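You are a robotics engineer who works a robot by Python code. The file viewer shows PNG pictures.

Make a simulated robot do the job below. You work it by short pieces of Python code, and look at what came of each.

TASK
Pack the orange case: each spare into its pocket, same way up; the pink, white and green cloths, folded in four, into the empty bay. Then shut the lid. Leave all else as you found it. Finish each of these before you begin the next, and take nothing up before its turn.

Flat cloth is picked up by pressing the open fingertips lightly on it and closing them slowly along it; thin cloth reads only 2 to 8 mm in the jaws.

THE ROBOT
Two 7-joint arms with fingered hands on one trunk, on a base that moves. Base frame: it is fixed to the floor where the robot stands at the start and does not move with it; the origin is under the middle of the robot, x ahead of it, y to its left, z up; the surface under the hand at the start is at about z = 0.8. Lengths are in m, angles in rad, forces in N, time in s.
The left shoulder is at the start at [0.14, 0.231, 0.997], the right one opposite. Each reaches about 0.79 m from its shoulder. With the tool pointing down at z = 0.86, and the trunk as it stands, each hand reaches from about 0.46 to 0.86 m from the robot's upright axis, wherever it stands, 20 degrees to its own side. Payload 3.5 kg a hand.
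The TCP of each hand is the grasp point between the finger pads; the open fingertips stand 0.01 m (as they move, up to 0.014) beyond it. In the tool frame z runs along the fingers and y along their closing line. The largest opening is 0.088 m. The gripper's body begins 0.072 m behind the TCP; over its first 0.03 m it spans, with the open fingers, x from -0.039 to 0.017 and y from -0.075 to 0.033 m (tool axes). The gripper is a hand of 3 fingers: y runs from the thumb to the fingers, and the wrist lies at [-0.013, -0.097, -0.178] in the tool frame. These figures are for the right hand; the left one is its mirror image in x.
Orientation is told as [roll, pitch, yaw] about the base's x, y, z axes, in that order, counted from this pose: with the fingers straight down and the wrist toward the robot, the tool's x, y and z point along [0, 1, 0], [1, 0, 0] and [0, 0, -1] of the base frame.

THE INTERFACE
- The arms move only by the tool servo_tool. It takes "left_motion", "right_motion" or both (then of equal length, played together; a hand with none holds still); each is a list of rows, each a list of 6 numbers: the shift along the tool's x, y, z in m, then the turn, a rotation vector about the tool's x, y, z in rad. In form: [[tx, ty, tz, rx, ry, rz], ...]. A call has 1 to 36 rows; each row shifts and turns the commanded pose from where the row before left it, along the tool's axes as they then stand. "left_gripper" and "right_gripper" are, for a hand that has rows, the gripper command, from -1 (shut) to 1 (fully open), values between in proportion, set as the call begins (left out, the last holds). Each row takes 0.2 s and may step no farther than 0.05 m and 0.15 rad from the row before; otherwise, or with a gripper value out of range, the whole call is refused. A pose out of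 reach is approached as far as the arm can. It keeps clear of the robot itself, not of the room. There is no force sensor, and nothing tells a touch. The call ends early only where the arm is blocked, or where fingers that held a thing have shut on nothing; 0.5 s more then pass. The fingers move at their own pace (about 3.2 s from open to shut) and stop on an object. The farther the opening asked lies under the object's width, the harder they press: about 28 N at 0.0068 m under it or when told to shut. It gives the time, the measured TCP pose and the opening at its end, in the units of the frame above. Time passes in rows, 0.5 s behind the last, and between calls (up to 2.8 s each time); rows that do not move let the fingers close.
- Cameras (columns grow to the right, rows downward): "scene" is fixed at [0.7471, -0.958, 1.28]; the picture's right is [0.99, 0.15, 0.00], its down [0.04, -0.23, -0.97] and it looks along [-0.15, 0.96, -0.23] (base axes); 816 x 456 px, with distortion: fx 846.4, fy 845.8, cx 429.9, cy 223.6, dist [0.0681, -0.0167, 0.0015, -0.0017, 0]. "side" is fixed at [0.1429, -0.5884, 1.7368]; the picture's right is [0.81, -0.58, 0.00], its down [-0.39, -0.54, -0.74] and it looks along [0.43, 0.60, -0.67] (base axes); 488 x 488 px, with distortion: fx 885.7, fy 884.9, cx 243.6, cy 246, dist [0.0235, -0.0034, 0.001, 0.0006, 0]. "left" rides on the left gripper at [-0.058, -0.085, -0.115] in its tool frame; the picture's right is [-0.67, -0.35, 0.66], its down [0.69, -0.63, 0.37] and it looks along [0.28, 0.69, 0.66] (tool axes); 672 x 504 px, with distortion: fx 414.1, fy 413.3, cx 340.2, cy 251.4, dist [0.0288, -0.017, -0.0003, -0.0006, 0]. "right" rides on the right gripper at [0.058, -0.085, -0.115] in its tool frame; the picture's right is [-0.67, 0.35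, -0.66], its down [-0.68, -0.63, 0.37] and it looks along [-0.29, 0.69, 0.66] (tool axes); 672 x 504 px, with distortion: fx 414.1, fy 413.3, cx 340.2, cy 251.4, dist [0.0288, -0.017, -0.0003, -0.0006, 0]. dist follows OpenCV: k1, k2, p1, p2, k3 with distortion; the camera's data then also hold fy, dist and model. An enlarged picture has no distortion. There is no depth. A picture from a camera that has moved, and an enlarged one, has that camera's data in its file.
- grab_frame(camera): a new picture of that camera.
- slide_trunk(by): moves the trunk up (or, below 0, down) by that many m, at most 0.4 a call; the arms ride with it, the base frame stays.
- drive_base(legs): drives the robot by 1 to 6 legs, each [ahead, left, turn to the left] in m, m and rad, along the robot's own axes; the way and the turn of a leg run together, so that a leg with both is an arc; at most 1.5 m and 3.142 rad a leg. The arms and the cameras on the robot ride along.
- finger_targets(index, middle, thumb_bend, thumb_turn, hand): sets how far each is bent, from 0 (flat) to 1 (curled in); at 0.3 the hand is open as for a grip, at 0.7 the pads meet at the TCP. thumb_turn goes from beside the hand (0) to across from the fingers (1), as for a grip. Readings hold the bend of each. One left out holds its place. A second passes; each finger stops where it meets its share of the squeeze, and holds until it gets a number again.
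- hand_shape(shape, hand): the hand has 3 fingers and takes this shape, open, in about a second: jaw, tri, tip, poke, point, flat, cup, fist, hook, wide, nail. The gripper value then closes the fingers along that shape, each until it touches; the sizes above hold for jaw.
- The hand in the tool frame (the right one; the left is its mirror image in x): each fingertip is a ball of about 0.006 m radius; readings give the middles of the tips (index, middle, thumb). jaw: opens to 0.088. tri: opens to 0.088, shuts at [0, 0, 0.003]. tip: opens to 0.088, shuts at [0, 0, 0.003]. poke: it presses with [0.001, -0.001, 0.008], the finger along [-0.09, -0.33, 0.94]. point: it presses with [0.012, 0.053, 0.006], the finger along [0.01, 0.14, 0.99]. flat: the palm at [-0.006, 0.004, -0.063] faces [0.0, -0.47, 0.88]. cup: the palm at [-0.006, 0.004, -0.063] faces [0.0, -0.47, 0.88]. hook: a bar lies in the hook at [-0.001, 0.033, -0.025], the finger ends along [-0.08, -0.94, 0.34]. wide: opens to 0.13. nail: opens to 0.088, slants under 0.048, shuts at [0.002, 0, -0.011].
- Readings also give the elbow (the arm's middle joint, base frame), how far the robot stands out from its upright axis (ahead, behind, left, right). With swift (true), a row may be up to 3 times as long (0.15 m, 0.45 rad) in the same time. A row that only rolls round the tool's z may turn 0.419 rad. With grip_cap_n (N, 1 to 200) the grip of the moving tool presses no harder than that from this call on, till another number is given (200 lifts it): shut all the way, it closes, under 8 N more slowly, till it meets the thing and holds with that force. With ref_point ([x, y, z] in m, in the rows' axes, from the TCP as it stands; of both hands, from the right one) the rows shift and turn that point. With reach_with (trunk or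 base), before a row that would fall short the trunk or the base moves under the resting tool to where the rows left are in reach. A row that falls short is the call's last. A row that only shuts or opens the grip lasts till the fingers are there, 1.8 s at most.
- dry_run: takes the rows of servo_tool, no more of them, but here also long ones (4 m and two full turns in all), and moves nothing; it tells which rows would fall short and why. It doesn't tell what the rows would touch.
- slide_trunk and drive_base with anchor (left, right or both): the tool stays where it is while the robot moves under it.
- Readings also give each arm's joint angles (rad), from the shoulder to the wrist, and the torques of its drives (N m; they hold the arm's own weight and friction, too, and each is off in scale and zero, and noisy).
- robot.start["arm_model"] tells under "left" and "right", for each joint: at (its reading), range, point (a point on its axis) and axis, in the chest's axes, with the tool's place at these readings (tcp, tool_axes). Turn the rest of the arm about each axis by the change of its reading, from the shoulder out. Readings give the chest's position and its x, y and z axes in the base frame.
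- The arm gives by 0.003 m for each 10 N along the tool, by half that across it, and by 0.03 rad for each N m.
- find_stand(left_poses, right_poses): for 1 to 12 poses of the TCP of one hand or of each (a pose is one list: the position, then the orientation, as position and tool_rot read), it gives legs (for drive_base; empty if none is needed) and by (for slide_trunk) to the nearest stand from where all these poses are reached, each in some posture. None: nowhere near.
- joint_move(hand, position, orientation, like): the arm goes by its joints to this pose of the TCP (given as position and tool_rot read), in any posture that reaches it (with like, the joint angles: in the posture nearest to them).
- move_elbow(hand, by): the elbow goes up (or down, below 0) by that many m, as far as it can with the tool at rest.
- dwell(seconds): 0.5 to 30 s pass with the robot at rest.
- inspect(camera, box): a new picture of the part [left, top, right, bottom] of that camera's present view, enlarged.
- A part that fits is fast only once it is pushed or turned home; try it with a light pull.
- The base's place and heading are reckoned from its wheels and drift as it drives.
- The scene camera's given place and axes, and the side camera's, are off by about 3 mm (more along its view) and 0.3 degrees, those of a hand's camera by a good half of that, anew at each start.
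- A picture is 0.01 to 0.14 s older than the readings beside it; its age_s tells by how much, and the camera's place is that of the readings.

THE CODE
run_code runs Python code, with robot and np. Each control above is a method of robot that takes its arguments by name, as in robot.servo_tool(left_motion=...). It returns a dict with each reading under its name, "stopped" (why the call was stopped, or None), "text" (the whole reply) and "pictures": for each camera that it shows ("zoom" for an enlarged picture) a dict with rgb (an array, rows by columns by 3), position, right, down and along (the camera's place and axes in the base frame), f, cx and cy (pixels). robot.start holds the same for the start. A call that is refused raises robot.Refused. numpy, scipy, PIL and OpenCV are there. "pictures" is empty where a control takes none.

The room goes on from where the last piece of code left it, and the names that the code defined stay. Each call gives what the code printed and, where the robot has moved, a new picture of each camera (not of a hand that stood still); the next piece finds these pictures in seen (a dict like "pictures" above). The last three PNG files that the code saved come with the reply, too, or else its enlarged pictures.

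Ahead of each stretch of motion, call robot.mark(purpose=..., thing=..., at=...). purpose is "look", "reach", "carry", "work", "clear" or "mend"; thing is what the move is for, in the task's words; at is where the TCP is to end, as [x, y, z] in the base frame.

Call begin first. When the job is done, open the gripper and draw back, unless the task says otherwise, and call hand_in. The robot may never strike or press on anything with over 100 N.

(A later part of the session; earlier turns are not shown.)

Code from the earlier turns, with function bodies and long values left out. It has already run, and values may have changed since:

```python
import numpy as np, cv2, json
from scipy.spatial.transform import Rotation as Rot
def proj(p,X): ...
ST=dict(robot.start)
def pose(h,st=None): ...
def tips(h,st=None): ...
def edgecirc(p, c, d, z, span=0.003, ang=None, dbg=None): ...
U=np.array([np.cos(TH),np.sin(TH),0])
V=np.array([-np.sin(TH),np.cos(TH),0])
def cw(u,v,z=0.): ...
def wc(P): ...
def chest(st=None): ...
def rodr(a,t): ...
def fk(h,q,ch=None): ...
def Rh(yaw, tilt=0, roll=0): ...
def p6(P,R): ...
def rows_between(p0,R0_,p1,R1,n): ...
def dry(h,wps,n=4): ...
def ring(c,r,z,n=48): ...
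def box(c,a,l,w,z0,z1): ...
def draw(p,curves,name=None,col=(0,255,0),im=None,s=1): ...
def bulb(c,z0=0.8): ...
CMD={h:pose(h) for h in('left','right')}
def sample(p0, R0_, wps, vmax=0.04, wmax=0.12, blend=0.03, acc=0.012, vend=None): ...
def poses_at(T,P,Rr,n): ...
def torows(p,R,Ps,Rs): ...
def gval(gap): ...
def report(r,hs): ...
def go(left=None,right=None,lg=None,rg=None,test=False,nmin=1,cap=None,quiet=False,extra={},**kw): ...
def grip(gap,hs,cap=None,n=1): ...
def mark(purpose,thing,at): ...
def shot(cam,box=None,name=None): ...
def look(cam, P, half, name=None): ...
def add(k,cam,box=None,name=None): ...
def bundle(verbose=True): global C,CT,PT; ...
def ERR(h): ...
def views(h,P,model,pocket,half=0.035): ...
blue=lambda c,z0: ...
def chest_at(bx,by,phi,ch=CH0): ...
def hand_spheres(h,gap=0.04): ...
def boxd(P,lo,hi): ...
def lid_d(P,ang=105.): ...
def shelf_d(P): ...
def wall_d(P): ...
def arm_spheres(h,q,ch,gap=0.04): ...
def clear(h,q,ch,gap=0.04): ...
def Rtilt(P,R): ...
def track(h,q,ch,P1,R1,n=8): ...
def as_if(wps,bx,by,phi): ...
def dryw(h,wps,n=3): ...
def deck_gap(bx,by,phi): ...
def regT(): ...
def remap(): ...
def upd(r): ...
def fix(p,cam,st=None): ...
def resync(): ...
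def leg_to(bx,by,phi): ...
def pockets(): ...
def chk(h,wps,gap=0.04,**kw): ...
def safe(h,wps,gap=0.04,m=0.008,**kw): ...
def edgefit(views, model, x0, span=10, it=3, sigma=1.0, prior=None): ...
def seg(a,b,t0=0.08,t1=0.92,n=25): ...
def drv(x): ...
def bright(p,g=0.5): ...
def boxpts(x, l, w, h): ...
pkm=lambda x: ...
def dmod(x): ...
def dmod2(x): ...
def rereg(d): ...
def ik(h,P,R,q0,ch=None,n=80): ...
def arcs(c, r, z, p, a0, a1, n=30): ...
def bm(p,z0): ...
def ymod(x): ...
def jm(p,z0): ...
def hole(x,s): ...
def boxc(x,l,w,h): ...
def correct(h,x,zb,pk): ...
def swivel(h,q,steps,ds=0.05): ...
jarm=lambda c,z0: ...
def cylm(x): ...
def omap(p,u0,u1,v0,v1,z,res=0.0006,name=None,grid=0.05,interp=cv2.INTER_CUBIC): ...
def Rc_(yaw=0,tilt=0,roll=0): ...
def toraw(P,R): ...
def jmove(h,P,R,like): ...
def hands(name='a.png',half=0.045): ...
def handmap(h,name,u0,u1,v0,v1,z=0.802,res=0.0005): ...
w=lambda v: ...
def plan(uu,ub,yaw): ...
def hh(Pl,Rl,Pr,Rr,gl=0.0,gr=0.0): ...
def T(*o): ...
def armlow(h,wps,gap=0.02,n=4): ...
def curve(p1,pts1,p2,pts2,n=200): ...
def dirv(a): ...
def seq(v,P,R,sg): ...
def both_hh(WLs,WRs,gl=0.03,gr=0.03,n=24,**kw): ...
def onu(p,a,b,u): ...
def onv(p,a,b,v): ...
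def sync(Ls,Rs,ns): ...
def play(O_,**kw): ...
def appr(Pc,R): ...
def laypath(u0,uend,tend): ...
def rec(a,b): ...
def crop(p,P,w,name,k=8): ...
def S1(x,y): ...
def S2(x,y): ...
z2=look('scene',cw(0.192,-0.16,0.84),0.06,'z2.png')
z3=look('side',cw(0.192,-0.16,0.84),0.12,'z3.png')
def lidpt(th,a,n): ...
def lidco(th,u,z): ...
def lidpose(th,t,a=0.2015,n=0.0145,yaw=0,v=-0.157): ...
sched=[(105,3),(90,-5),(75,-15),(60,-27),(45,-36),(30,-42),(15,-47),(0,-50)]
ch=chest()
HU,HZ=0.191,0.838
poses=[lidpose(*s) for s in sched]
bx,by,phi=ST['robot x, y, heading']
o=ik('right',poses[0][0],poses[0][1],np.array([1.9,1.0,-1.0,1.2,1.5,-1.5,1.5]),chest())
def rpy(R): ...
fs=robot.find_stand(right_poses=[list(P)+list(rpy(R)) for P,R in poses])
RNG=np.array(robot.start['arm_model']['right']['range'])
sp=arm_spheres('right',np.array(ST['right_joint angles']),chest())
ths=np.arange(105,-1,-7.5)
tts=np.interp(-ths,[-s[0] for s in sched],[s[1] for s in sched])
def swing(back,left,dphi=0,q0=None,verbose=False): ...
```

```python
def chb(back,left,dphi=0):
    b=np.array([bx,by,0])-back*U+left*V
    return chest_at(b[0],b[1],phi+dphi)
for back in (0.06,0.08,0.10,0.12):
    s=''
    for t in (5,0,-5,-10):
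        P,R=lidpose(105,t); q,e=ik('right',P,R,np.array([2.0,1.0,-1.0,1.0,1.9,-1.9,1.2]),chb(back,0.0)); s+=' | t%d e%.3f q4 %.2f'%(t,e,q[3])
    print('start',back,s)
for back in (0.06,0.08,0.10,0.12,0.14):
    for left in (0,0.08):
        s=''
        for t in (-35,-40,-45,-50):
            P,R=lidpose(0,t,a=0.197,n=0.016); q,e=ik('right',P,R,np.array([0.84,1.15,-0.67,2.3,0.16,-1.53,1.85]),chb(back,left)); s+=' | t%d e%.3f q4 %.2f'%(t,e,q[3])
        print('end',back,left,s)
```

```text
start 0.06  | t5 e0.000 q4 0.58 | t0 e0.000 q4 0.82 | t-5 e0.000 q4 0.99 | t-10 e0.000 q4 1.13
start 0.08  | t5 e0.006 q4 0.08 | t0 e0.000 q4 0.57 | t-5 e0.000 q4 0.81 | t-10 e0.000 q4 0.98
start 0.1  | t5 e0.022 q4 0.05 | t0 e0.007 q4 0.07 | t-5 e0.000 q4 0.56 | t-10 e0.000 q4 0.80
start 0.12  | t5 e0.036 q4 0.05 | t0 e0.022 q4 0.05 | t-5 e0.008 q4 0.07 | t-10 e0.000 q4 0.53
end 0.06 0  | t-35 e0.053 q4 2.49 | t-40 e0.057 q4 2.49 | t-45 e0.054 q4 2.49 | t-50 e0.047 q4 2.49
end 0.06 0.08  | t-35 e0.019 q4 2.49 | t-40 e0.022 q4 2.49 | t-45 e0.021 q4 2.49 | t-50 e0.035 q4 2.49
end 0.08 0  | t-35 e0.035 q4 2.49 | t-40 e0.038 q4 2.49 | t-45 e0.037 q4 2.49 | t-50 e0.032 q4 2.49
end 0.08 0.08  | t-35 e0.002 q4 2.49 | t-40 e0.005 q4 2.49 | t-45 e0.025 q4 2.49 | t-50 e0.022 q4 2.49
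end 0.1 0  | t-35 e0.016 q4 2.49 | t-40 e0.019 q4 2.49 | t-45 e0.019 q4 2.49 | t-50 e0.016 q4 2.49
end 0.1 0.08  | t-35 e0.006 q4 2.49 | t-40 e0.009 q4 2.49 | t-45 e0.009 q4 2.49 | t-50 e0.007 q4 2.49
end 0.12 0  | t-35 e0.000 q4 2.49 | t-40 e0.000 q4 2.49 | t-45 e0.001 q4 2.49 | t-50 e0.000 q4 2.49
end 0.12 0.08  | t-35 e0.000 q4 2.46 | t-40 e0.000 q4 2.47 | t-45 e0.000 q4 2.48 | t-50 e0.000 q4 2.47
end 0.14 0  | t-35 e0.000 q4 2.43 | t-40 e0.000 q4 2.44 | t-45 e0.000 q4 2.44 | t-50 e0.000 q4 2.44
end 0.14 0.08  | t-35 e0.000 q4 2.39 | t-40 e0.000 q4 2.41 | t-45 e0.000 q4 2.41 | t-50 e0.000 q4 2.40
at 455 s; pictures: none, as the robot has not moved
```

```python
sched=[(105,0),(90,-8),(75,-17),(60,-28),(45,-36),(30,-42),(15,-46),(0,-48)]
tts=np.interp(-ths,[-s[0] for s in sched],[s[1] for s in sched])
for back in (0.02,0.05,0.08):
    for left in (0.12,0.16,0.20,0.24,-0.2,-0.26):
        out,ch_=swing(back,left)
        Q=np.array([o[2] for o in out])
        P_,r_=arm_spheres('right',Q[-1],ch_); W=np.array([wc(p) for p in P_])
        print(back,left,'err %.4f'%max(o[1] for o in out),'q4 %.2f..%.2f'%(Q[:,3].min(),Q[:,3].max()),'margin',np.minimum(Q-RNG[:,0],RNG[:,1]-Q).min(0).round(2),'end',Q[-1].round(2),'low %.3f'%(W[:,2]-r_).min())
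```

```text
0.02 0.12 err 0.0664 q4 1.06..2.49 margin [0.02 0.02 1.42 0.02 0.99 1.08 0.02] end [-1.13  1.72  0.78  2.49 -0.58 -1.12  2.65] low 0.811
0.02 0.16 err 0.0397 q4 0.99..2.49 margin [0.67 0.02 0.02 0.02 0.98 1.1  0.02] end [ 2.29  2.55 -2.55  2.49 -0.87 -0.54  2.37] low 0.815
0.02 0.2 err 0.0137 q4 0.87..2.49 margin [0.61 0.02 0.17 0.02 0.97 1.11 0.55] end [ 2.12  2.55 -2.39  2.49 -0.85 -0.57  2.45] low 0.822
0.02 0.24 err 0.0002 q4 0.70..2.44 margin [0.95 0.02 0.31 0.07 0.94 1.12 0.23] end [ 1.94  2.51 -2.25  2.4  -1.05 -0.59  2.77] low 0.824
0.02 -0.2 err 0.0366 q4 0.77..2.49 margin [0.34 0.65 0.76 0.02 1.13 0.02 0.02] end [ 1.1   0.3  -1.17  2.42  0.35 -2.71  2.13] low 0.711
0.02 -0.26 err 0.0681 q4 0.19..2.19 margin [0.02 0.52 0.52 0.16 1.18 0.64 0.02] end [ 2.95  0.12 -2.05  2.1   1.68 -1.63  2.98] low 0.847
0.05 0.12 err 0.0395 q4 0.82..2.49 margin [0.88 0.02 1.64 0.02 1.05 1.12 0.02] end [-0.27  2.17 -0.14  2.49 -0.27 -1.54  2.98] low 0.807
0.05 0.16 err 0.0235 q4 0.71..2.49 margin [0.94 0.02 1.42 0.02 1.04 1.14 0.02] end [ 0.46  2.18 -0.89  2.49 -0.48 -1.28  2.98] low 0.817
0.05 0.2 err 0.0002 q4 0.52..2.49 margin [0.84 0.12 0.19 0.02 1.02 1.17 0.58] end [ 2.13  2.4  -2.37  2.46 -0.67 -0.69  2.42] low 0.824
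0.05 0.24 err 0.2244 q4 0.05..0.12 margin [0.73 1.23 1.7  0.02 0.02 0.59 2.12] end [ 1.    1.16  0.54  0.05  2.84 -2.27 -0.88] low 0.768
0.05 -0.2 err 0.0199 q4 0.19..2.43 margin [0.63 0.62 1.06 0.08 1.2  0.02 0.02] end [ 1.22  0.4  -1.18  2.37  0.53 -2.72  2.3 ] low 0.746
0.05 -0.26 err 0.0228 q4 0.37..2.24 margin [0.56 0.59 0.95 0.28 1.29 0.02 0.02] end [ 1.28  0.21 -1.2   2.18  0.52 -2.72  2.31] low 0.747
0.08 0.12 err 0.0153 q4 0.33..2.49 margin [0.82 0.03 1.64 0.02 1.12 1.18 0.02] end [-0.19  2.26 -0.12  2.49 -0.12 -1.49  2.98] low 0.820
0.08 0.16 err 0.2572 q4 0.05..0.08 margin [0.7  1.17 1.77 0.02 0.02 0.68 2.  ] end [ 1.13  1.    0.43  0.05  2.84 -2.18 -1.  ] low 0.730
0.08 0.2 err 0.2359 q4 0.05..0.05 margin [0.72 1.22 1.86 0.02 0.02 0.7  2.04] end [ 1.11  1.08  0.4   0.05  2.84 -2.16 -0.97] low 0.758
0.08 0.24 err 0.2133 q4 0.05..0.08 margin [0.75 1.28 1.88 0.02 0.02 0.73 2.05] end [ 1.08  1.14  0.38  0.05  2.84 -2.13 -0.95] low 0.779
0.08 -0.2 err 0.0229 q4 0.30..2.34 margin [0.69 0.67 1.06 0.17 1.37 0.02 0.02] end [ 1.43  0.52 -1.28  2.31  0.8  -2.75  2.59] low 0.807
0.08 -0.26 err 0.0414 q4 0.30..2.15 margin [0.65 0.56 1.14 0.27 1.39 0.02 0.02] end [ 1.45  0.31 -1.26  2.12  0.75 -2.74  2.54] low 0.797
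at 455 s; pictures: none, as the robot has not moved
```

```python
def tabpose(th,psi=-5,a=0.2035,n=0.0143,v=-0.157):
    u,z=lidpt(th,a,n); return cw(u,v,z),Rc_(0,th-90+psi)
PT,RT=tabpose(105)
PH,RH_=tabpose(105,a=0.2035+0.03)
print(wc(PT),wc(PH))
wl=[(cw(0.045,-0.07,0.975),Rc_(-85,0,2)),(cw(0.06,0.10,0.99),Rc_(-60,-3,0)),(cw(0.075,0.25,0.97),Rc_(-30,-5,0))]
wr=[(cw(0.135,-0.15,0.985),Rc_(78,-4,-1)),(cw(0.16,-0.157,1.06),Rc_(40,0,0)),(cw(0.225,-0.157,1.085),Rc_(8,7,0)),(PH,RH_,0.02)]
print(both_hh(wl,wr,0.03,0.03))
print(chk('right',wr,gap=0.028)); print(chk('left',wl,gap=0.03))
rr=go(left=wl,right=wr,test=True)
sw=[tabpose(th) for th in (105,97,89,81,73,65,58)]
rr=go(right=wr+sw,test=True)
```

```text
[ 0.25748241 -0.157       1.03086479] [ 0.26524699 -0.157       1.05984257]
[0.047, 0.046, 0.047, 0.05, 0.059, 0.069, 0.08, 0.096, 0.115, 0.136, 0.158, 0.182, 0.207, 0.23, 0.243, 0.257, 0.271, 0.286, 0.301, 0.315, 0.326, 0.334, 0.34, 0.343]
right lid (np.float64(0.018), 'sphere', 0, 'row', 15) shelf 0.411 lowest arm 0.925 ikerr 0.000 [ 2.21  0.85 -1.07  0.81  2.06 -2.06  1.13]
(np.float64(0.018), np.float64(0.4110800428783333))
left lid (np.float64(0.146), 'sphere', 5, 'row', 5) shelf 0.218 lowest arm 0.940 ikerr 0.000 [ 1.74  1.66 -0.85  2.19  2.04 -1.37  0.96]
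(np.float64(0.146), np.float64(0.21759257220229794))
17 rows: every row is in reach
25 rows: right hand would fall short: row 20, 21, 22, 23, 24, 25 (row 20: the arm would meet the other arm; short by 0.015 m and 0.07 rad; another posture of the arm reaches the last pose; with reach_with the robot looks for a place from which the rows are in reach)
right fingertips at the last pose, as now bent (base frame): [[0.631, -0.006, 1.027], [0.634, -0.02, 1.026], [0.601, -0.017, 1.003]]
at 455 s; pictures: scene, side
```

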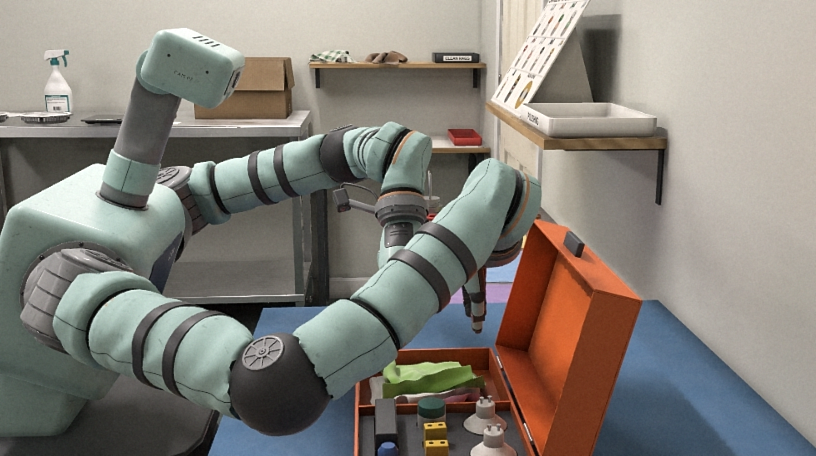

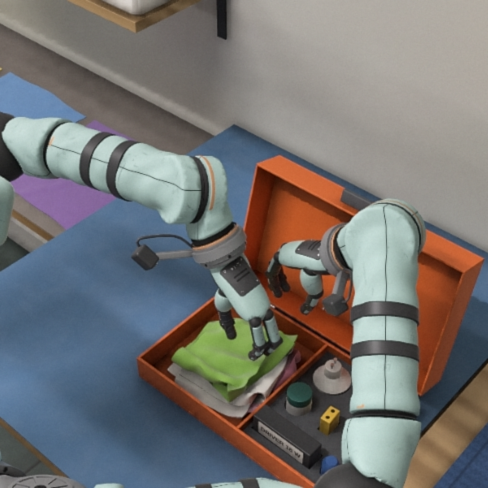

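```python
mark('reach','lid',PT)
r=go(left=wl,right=wr,lg=0.05,rg=0.028,cap=25)
z3=look('side',cw(0.095,-0.16,0.84),0.19,'z3.png')
z2=look('scene',cw(0.26,-0.157,1.04),0.04,'z2.png')
z1=look('scene',cw(0.095,-0.16,0.84),0.12,'z1.png')
print([wc(t).round(4) for t in tips('right')])
rr=go(right=sw,test=True)
```

```text
left [0.5014 0.3813 0.9689] rpy [ -0.2  -5.  -16.9] err mm [ 1.9 -0.3 -1.1] gap 0.0477 q [ 2.12  1.69 -1.3   2.2   2.   -1.22  0.92]
right [0.7777 0.0282 1.0588] rpy [ 0.1 10.  13. ] err mm [ 1.3  0.4 -1. ] gap 0.0257 q [ 2.2   0.86 -1.08  0.83  2.06 -2.04  1.12]
[array([ 0.2862, -0.1523,  1.0531]), array([ 0.2843, -0.167 ,  1.0522]), array([ 0.2467, -0.1561,  1.0597])]
10 rows: every row is in reach
at 460 s; pictures: scene, right, left, side, z3.png, z2.png, z1.png
```

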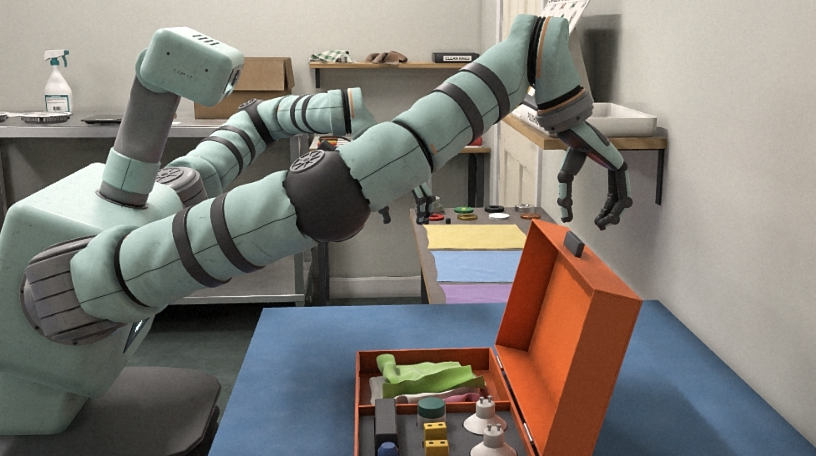

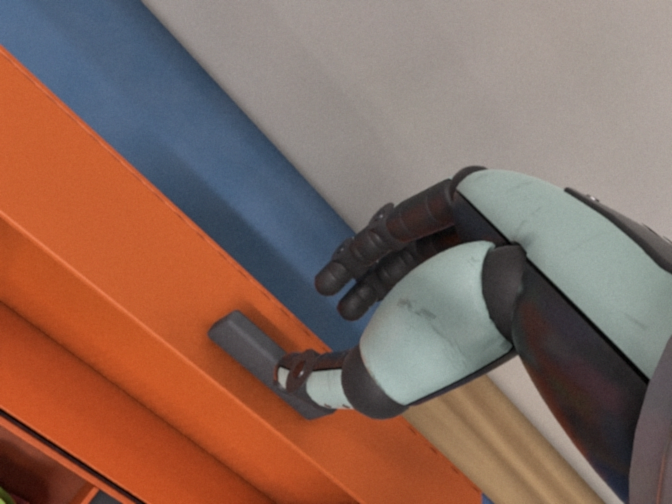

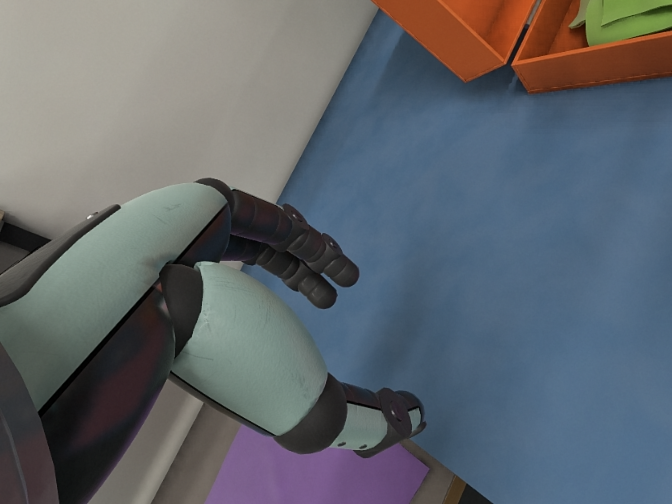

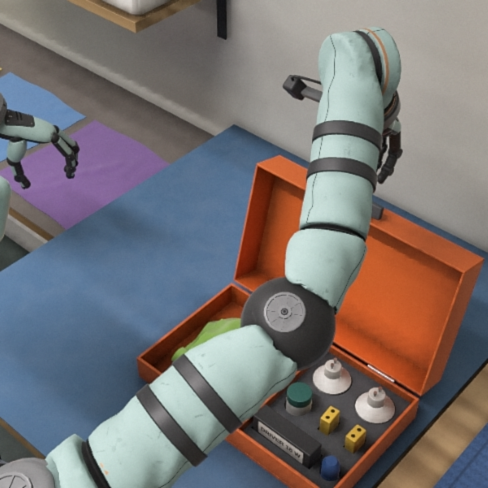

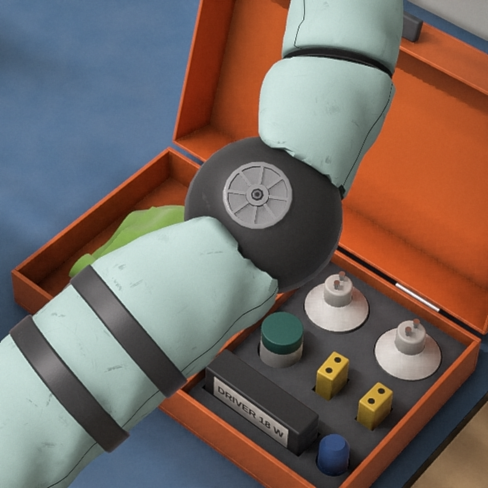

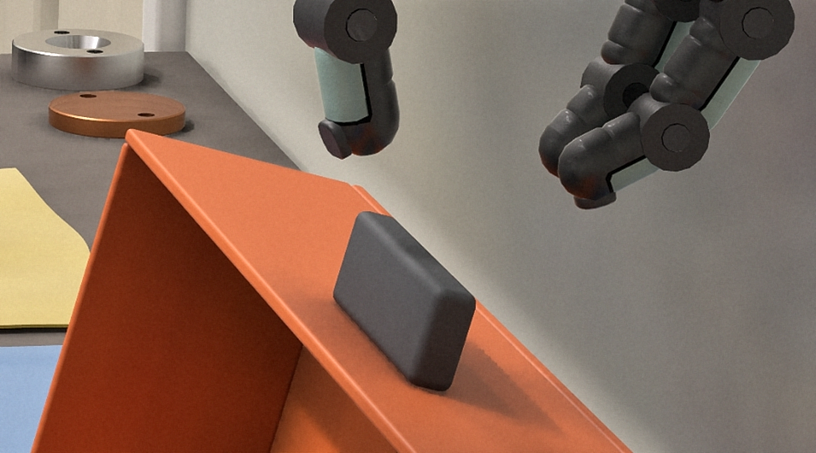

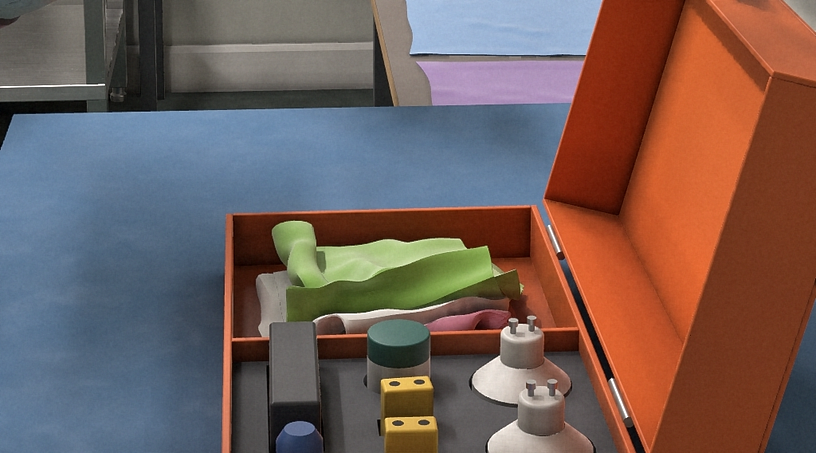

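```python
tp=tips('right')
print([proj(z2,t)[0].round(1) for t in tp])
print('thumb seen',onv(z2,370,128,-0.156).round(4),'middle seen',onv(z2,587,172,-0.167).round(4),'index seen',onv(z2,566,150,-0.152).round(4))
for nm,xy in [('base near',(412,383)),('base far',(449,392)),('top near',(440,294)),('top far',(477,299))]:
    p=onv(z2,*xy,-0.1865); print(nm,p.round(4),lidco(105,p[0],p[2]).round(4))
pr=shot('right')
print('tab left end top',T((z2,372,212),(pr,232,315)),'base near',T((z2,333,298),(pr,208,336)))
```

```text
[array([555.4, 149.6]), array([567. , 173.8]), array([342.8, 122.2])]
thumb seen [ 0.2517 -0.156   1.0585] middle seen [ 0.2878 -0.167   1.0525] index seen [ 0.2882 -0.152   1.0529]
base near [ 0.2532 -0.1865  1.0203] [0.1922 0.0129]
base far [ 0.2597 -0.1865  1.0185] [0.1921 0.0196]
top near [ 0.2575 -0.1865  1.0361] [0.2086 0.013 ]
top far [ 0.264  -0.1865  1.035 ] [0.2092 0.0195]
tab left end top (array([ 0.2572, -0.1333,  1.0372]), array([0.0011, 0.0011])) base near (array([ 0.2503, -0.1343,  1.0216]), array([0.0011, 0.0011]))
at 460 s; pictures: none, as the robot has not moved
```

```python
DU=-0.0035
def tabpose(th,psi=-5,a=0.2042,n=0.016,v=-0.158):
    u,z=lidpt(th,a,n); return cw(u+DU-0.0012,v,z+0.001),Rc_(0,th-90+psi)
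PT,RT=tabpose(105)
mark('reach','lid',PT)
r=go(right=[tabpose(105,a=0.2042+0.015)+(0.012,),(PT,RT,0.007)],rg=0.02,cap=15)
r=go(right=[(PT,RT)],rg=0,cap=15,nmin=1)
print([wc(t).round(4) for t in tips('right')])
z2=look('scene',cw(0.26,-0.157,1.035),0.04,'z2.png')
```

```text
right [0.7671 0.0245 1.0308] rpy [ 0.1 10.  13. ] err mm [ 0.8  0.1 -1.3] gap 0.0195 q [ 2.13  0.95 -1.08  1.03  2.06 -2.    1.21]
right [0.7678 0.0234 1.0308] rpy [ 0.1 10.  12.8] err mm [ 1.5 -1.  -1.3] gap 0.0025 q [ 2.13  0.95 -1.08  1.03  2.06 -2.    1.21]
[array([ 0.2589, -0.1505,  1.0257]), array([ 0.2612, -0.1681,  1.0278]), array([ 0.2459, -0.1587,  1.0306])]
at 463 s; pictures: scene, right, side, z2.png
```

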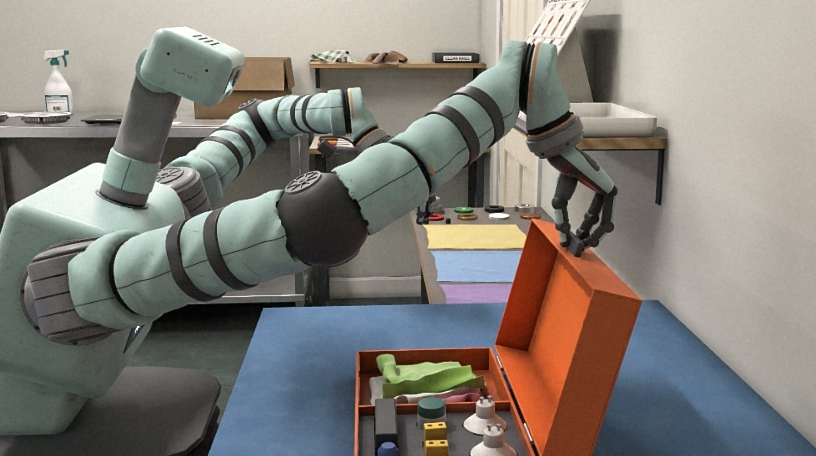

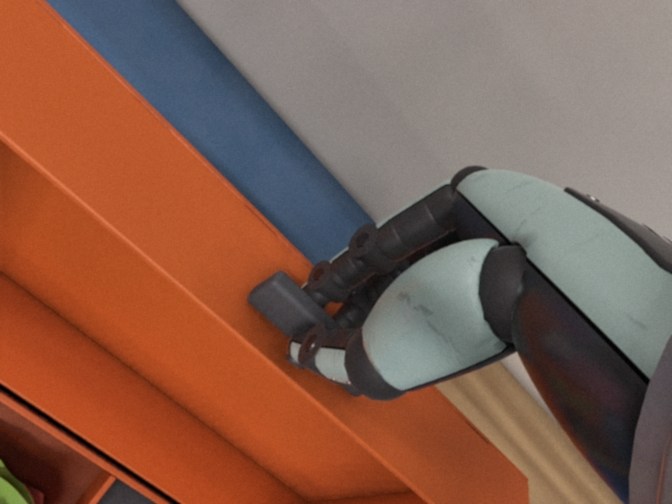

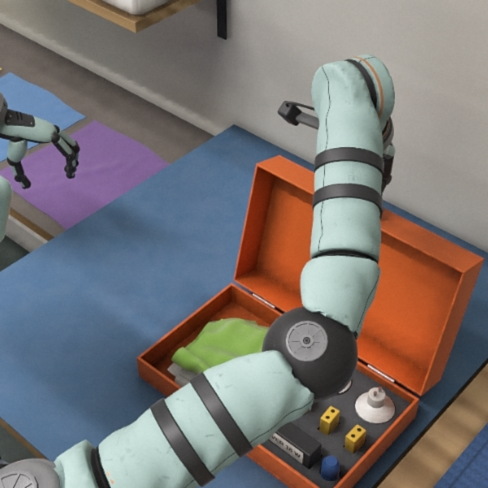

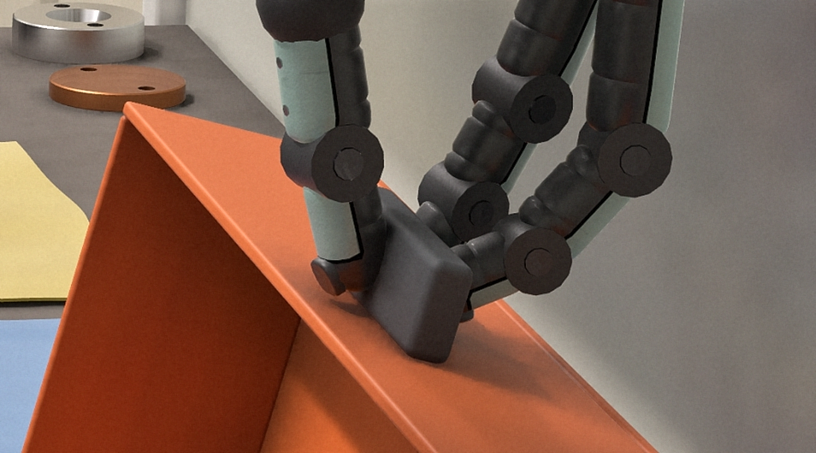

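```python
sw=[tabpose(th)+(0.018,) for th in (99,93,87,81,75,69,64,59)]
rr=go(right=sw,test=True)
if 'every row' in rr['text']:
    mark('work','lid',sw[-1][0])
    r=go(right=sw,acc=0.007)
    print(r['right_joint torques'],wc(np.array(r['right_elbow'])))
    P_=sw[-1][0]
    z2=look('scene',P_,0.04,'z2.png')
```

```text
16 rows: every row is in reach
right [ 0.6105 -0.0137  1.0215] rpy [  0.  -36.2  13. ] err mm [-0.1 -2.2 -0.8] gap 0.0015 q [ 1.84  1.62 -0.92  2.5   1.34 -1.67  1.95]
[6.35, 1.72, 4.26, -2.32, -0.2, 0.25, 0.17] [-0.173289   -0.44964277  1.075     ]
at 467 s; pictures: scene, right, side, z2.png
```

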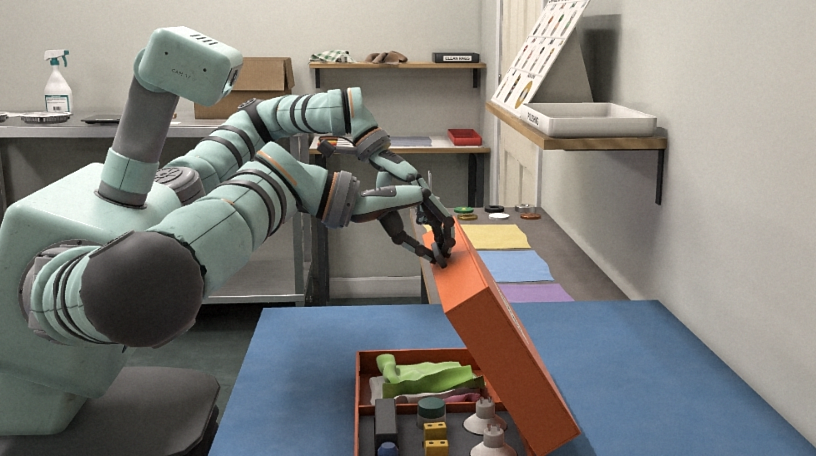

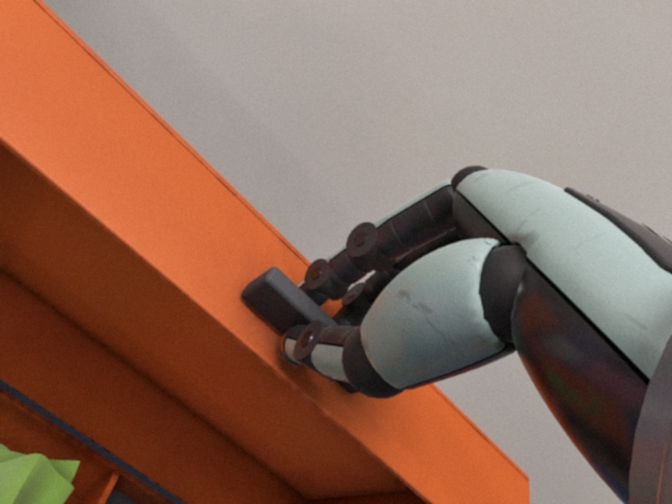

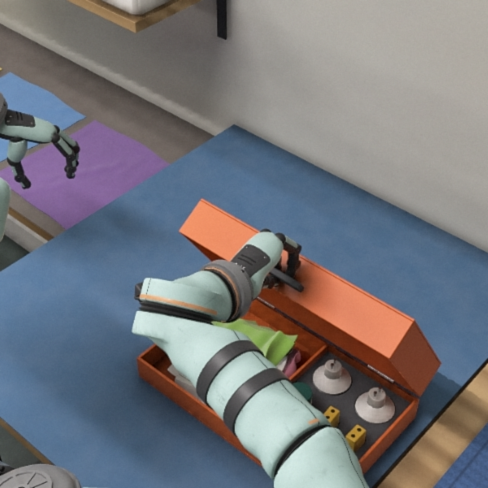

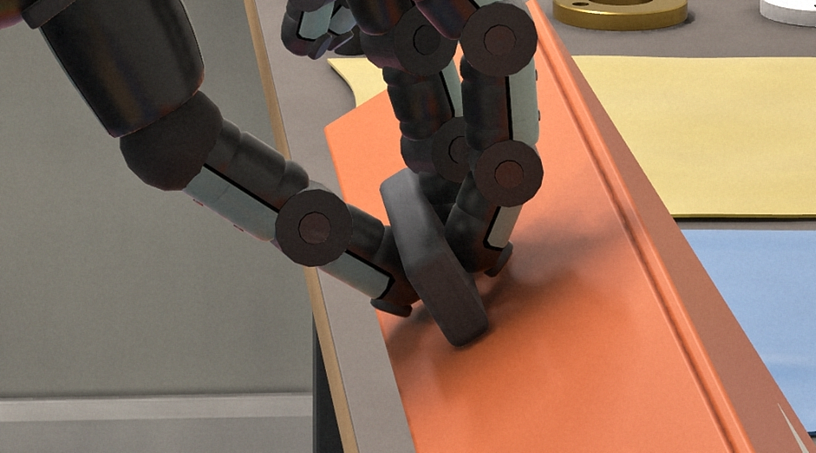

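```python
q_now=np.array(ST['right_joint angles'])
sch2=[(59,-36),(50,-34),(40,-33),(30,-36),(20,-41),(10,-47),(0,-52)]
for back in (0.15,0.18,0.21):
    ch_=chb(back,0.0); q=q_now.copy()
    for f in np.linspace(0.2,1,5):
        q,e=ik('right',*CMD['right'],q,chb(back*f,0.0))
    print('back',back,q.round(2))
    for th,t in sch2:
        u,z=lidpt(th,0.200,0.016); q,e=ik('right',cw(u,-0.158,z),Rc_(0,t),q,ch_)
        P_,r_=arm_spheres('right',q,ch_); W=np.array([wc(p) for p in P_]); i=np.argmin((W[:,2]-r_)[12:])+12
        if th in(30,0): print('  ',th,round(e,4),q.round(2),'low',i,W[i].round(3),round(W[i,2]-r_[i],3),'elbow',W[33].round(3))
print(ST['stands out'])
```

```text
back 0.15 [ 1.75  1.3  -0.94  1.94  1.08 -1.43  1.59]
   30 0.0 [ 1.55  1.41 -0.92  2.29  0.96 -1.54  1.86] low 28 [-0.453 -0.188  0.984] 0.937 elbow [-0.278 -0.433  1.013]
   0 0.0 [ 1.05  1.29 -0.96  2.42  0.13 -1.61  2.11] low 18 [-0.159 -0.098  0.857] 0.833 elbow [-0.304 -0.442  0.913]
back 0.18 [ 1.76  1.24 -0.95  1.82  1.04 -1.36  1.51]
   30 0.0 [ 1.55  1.36 -0.93  2.17  0.92 -1.47  1.78] low 28 [-0.483 -0.188  0.984] 0.937 elbow [-0.295 -0.424  1.006]
   0 0.0 [ 1.08  1.25 -0.94  2.31  0.12 -1.51  2.06] low 18 [-0.159 -0.098  0.857] 0.833 elbow [-0.324 -0.435  0.909]
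back 0.21 [ 1.77  1.17 -0.96  1.68  1.01 -1.29  1.42]
   30 0.0 [ 1.56  1.3  -0.93  2.05  0.89 -1.4   1.7 ] low 28 [-0.513 -0.188  0.984] 0.937 elbow [-0.312 -0.413  0.999]
   0 0.0 [ 1.11  1.21 -0.92  2.2   0.11 -1.42  2.  ] low 18 [-0.159 -0.098  0.857] 0.833 elbow [-0.344 -0.427  0.904]
[0.57, 0.26, 0.56, 0.56]
at 467 s; pictures: none, as the robot has not moved
```

```python
P_before=pose('right')[0].copy(); zb=z2
mark('work','lid',CMD['right'][0])
r=robot.drive_base(legs=[[-0.18,0,0]],anchor='right')
print(r['stopped']); upd(r); resync()
print(wc(P_before),wc(pose('right')[0]),wc(CMD['right'][0]),ST['robot x, y, heading'],ST['right_finger_gap'],ST['right_joint angles'])
z2=look('scene',P_,0.04,'z2.png') if False else look('scene',sw[-1][0],0.04,'z2.png')
tp=tips('right'); print([wc(t).round(4) for t in tp],[proj(z2,t)[0].round(1) for t in tp])
```

```text
None
[ 0.09422952 -0.16012117  1.0215    ] [ 0.09455216 -0.15650096  1.021     ] [ 0.09455216 -0.15650096  1.021     ] [np.float64(-0.1323661458611608), np.float64(0.028479753393714603), np.float64(0.22)] 0.0022 [1.796, 1.26, -1.004, 1.817, 1.042, -1.316, 1.511]
[array([ 0.1013, -0.1533,  1.0204]), array([ 0.1015, -0.165 ,  1.0225]), array([ 0.0884, -0.1565,  1.0145])] [array([445.5, 233.8]), array([452.6, 239.4]), array([374.9, 271.6])]
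at 471 s; pictures: scene, right, left, side, z2.png
```

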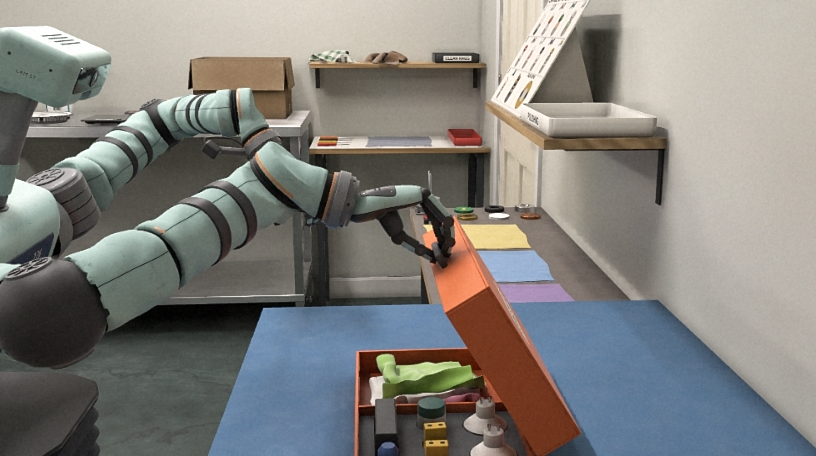

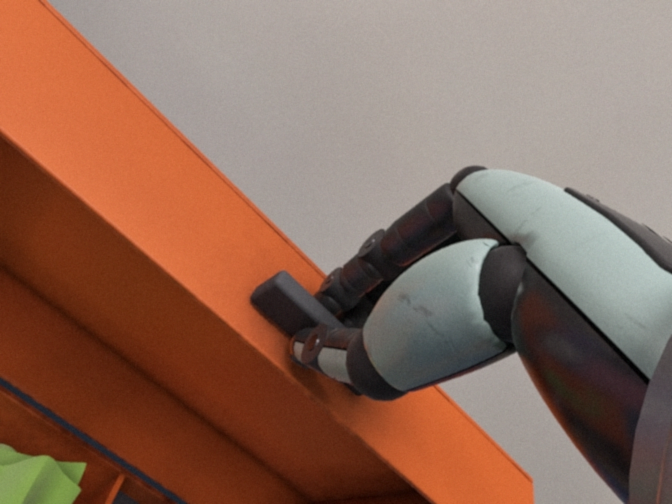

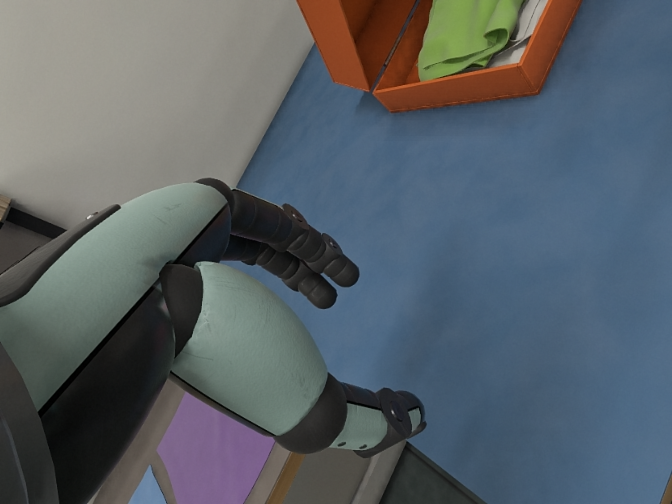

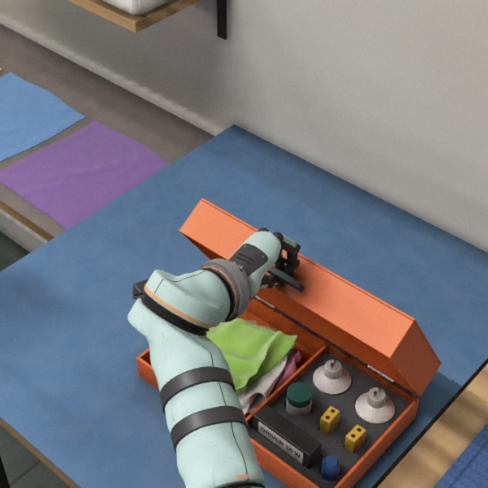

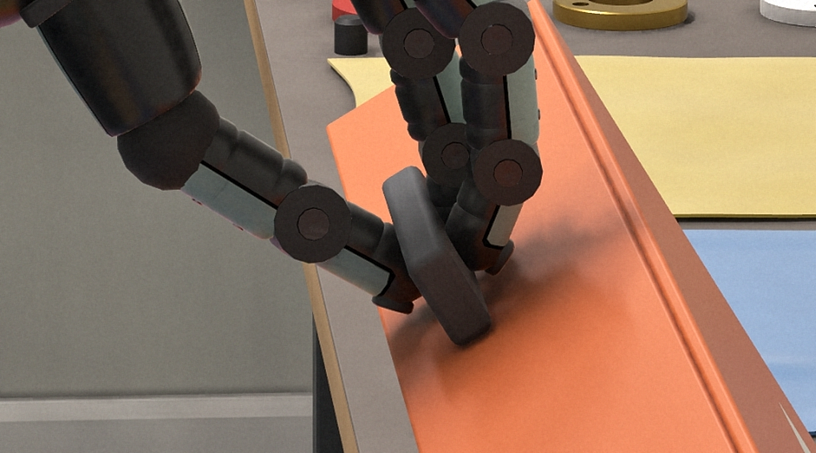

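```python
sw2=[tabpose(th,v=-0.157)+(0.018,) for th in (54,48,42,35)]
rr=go(right=sw2,test=True)
if 'every row' in rr['text']:
    mark('work','lid',sw2[-1][0])
    r=go(right=sw2,acc=0.007)
    print(r['right_joint torques'],wc(np.array(r['right_elbow'])),r['right_bend'])
    z2=look('scene',sw2[-1][0],0.05,'z2.png')
    P_,R_=pose('right'); print([(R_.T@(t-P_)).round(4) for t in tips('right')])
    print([lidco(35,wc(t)[0]-DU,wc(t)[2]).round(4) for t in tips('right')])
```

```text
9 rows: every row is in reach
right [ 0.5455 -0.0239  0.9686] rpy [ -0.2 -60.   13.4] err mm [ 0.   1.6 -0.6] gap 0.0022 q [ 1.41  1.36 -0.98  2.25  0.27 -1.44  2.04]
[8.81, 8.66, 6.03, -2.19, -0.68, -1.13, 0.02] [-0.30265652 -0.43209158  0.98      ] [0.69, 0.7, 0.66, 1.0]
[array([0.0032, 0.0051, 0.0045]), array([-0.0099,  0.0061,  0.0027]), array([ 0.    , -0.0088,  0.0016])]
[array([0.201 , 0.0213]), array([0.2029, 0.0222]), array([0.2027, 0.0072])]
at 473 s; pictures: scene, right, side, z2.png
```

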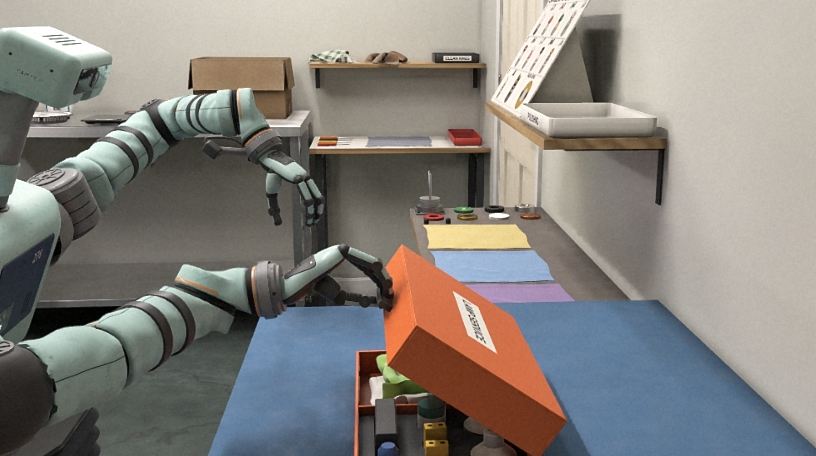

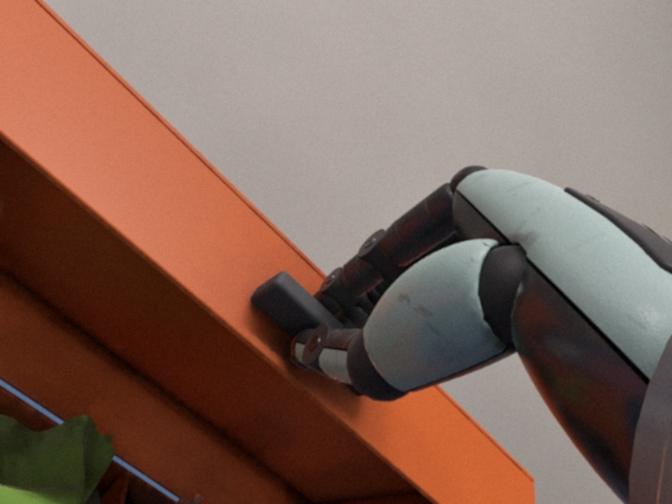

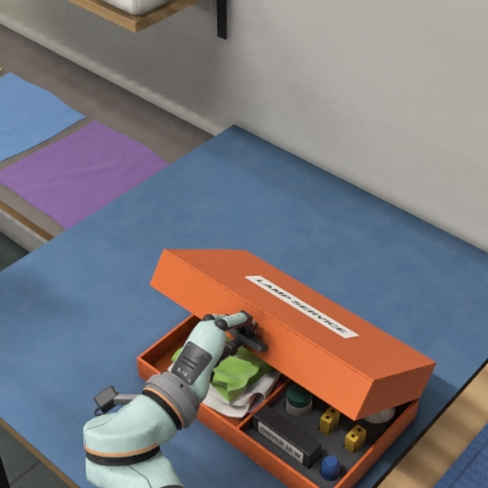

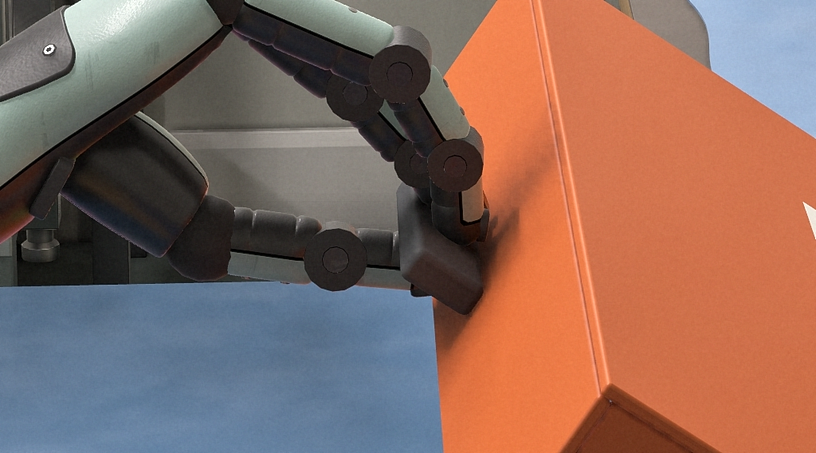

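```python
r=robot.finger_targets(index=0.24,middle=0.24,hand='right'); print(r['stopped']); upd(r)
P_,R_=pose('right'); TT=[(R_.T@(t-P_)) for t in tips('right')]; print([t.round(4) for t in TT],r['right_bend'])
print([lidco(35,wc(t)[0]-DU,wc(t)[2]).round(4) for t in tips('right')])
z2=look('scene',sw2[-1][0],0.06,'z2.png')
```

```text
None
[array([0.0004, 0.0518, 0.0009]), array([-0.0112,  0.057 ,  0.0032]), array([-0.0006, -0.0108,  0.0036])] [0.27, 0.25, 0.67, 1.0]
[array([0.2084, 0.0676]), array([0.2066, 0.073 ]), array([0.2003, 0.0055])]
at 475 s; pictures: scene, right, side, z2.png
```

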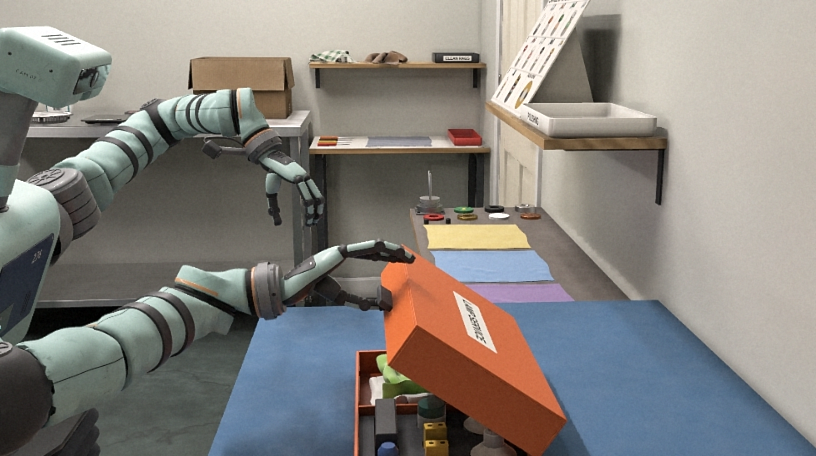

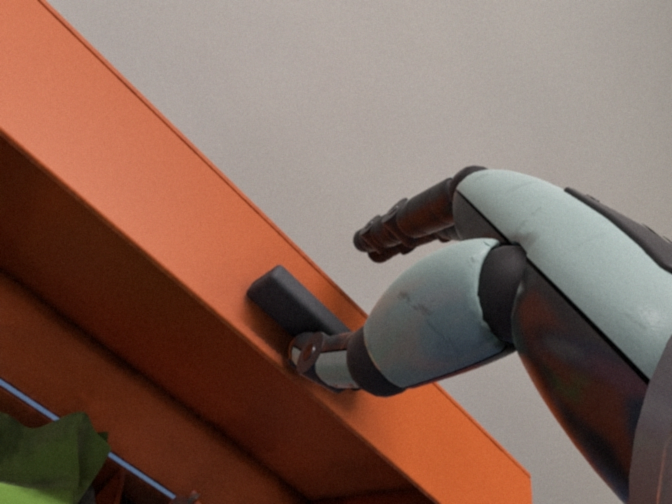

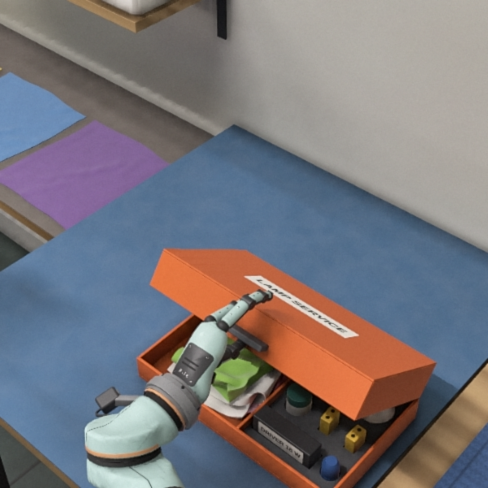

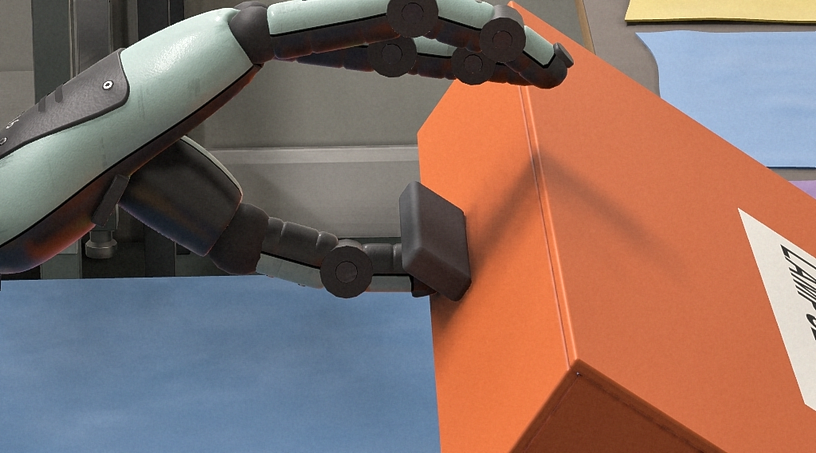

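```python
TH=np.array([0,-0.0098,0.003])
def thumbpose(th,psi,a=0.2012,n=0.0063,v=-0.157):
    u,z=lidpt(th,a,n); R=Rc_(0,th-90+psi)
    return cw(u+DU-0.0003,v,z+0.0006)-R@TH,R
print(wc(thumbpose(35,-5)[0]),wc(CMD['right'][0]))
sw3=[thumbpose(32,4)+(0.008,),thumbpose(27,16)+(0.010,),thumbpose(20,24)+(0.014,),thumbpose(12,30)+(0.014,),thumbpose(5,34)+(0.009,),thumbpose(-1.0,37)+(0.005,)]
q=np.array(ST['right_joint angles']); ch_=chest()
for w in sw3:
    q,e=ik('right',w[0],w[1],q,ch_); P2,r2=arm_spheres('right',q,ch_); W=np.array([wc(p) for p in P2]); i=np.argmin((W[:,2]-r2)[12:])+12
    print(wc(w[0]).round(3),round(e,4),'low',i,W[i].round(3),round(W[i,2]-r2[i],3))
rr=go(right=sw3,test=True)
if 'every row' in rr['text']:
    mark('work','lid',sw3[-1][0])
    r=go(right=sw3,acc=0.006,wmax=0.08)
    print(r['right_joint torques'],r['right_bend'])
    print([lidco(0,wc(t)[0]-DU,wc(t)[2]).round(4) for t in tips('right')])
    z2=look('scene',cw(0.0,-0.16,0.86),0.06,'z2.png')
    z3=look('side',cw(0.06,-0.16,0.85),0.19,'z3.png')
```

```text
[ 0.02830206 -0.157       0.96915129] [ 0.02820638 -0.157       0.96923074]
[ 0.023 -0.157  0.96 ] 0.0 low 33 [-0.306 -0.429  0.979] 0.932
[ 0.015 -0.157  0.945] 0.0 low 33 [-0.307 -0.43   0.981] 0.934
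[ 0.005 -0.157  0.922] 0.0 low 18 [-0.144 -0.097  0.941] 0.917
[-0.004 -0.157  0.896] 0.0 low 18 [-0.153 -0.097  0.909] 0.885
[-0.009 -0.157  0.872] 0.0 low 18 [-0.159 -0.097  0.877] 0.853
[-0.011 -0.157  0.851] 0.0 low 18 [-0.161 -0.097  0.849] 0.825
20 rows: every row is in reach
right [ 0.5081 -0.0343  0.8533] rpy [ -0.2 -54.4  13.2] err mm [ 0.6 -0.   2.2] gap 0.0502 q [ 1.19  1.31 -1.1   2.32  0.07 -1.55  2.19]
[5.59, 5.55, 2.71, 0.25, 0.62, 0.34, 0.13] [0.25, 0.23, 0.68, 1.0]
[array([0.1662, 0.0614]), array([0.1616, 0.0615]), array([0.2008, 0.0067])]
at 481 s; pictures: scene, right, side, z2.png, z3.png
```

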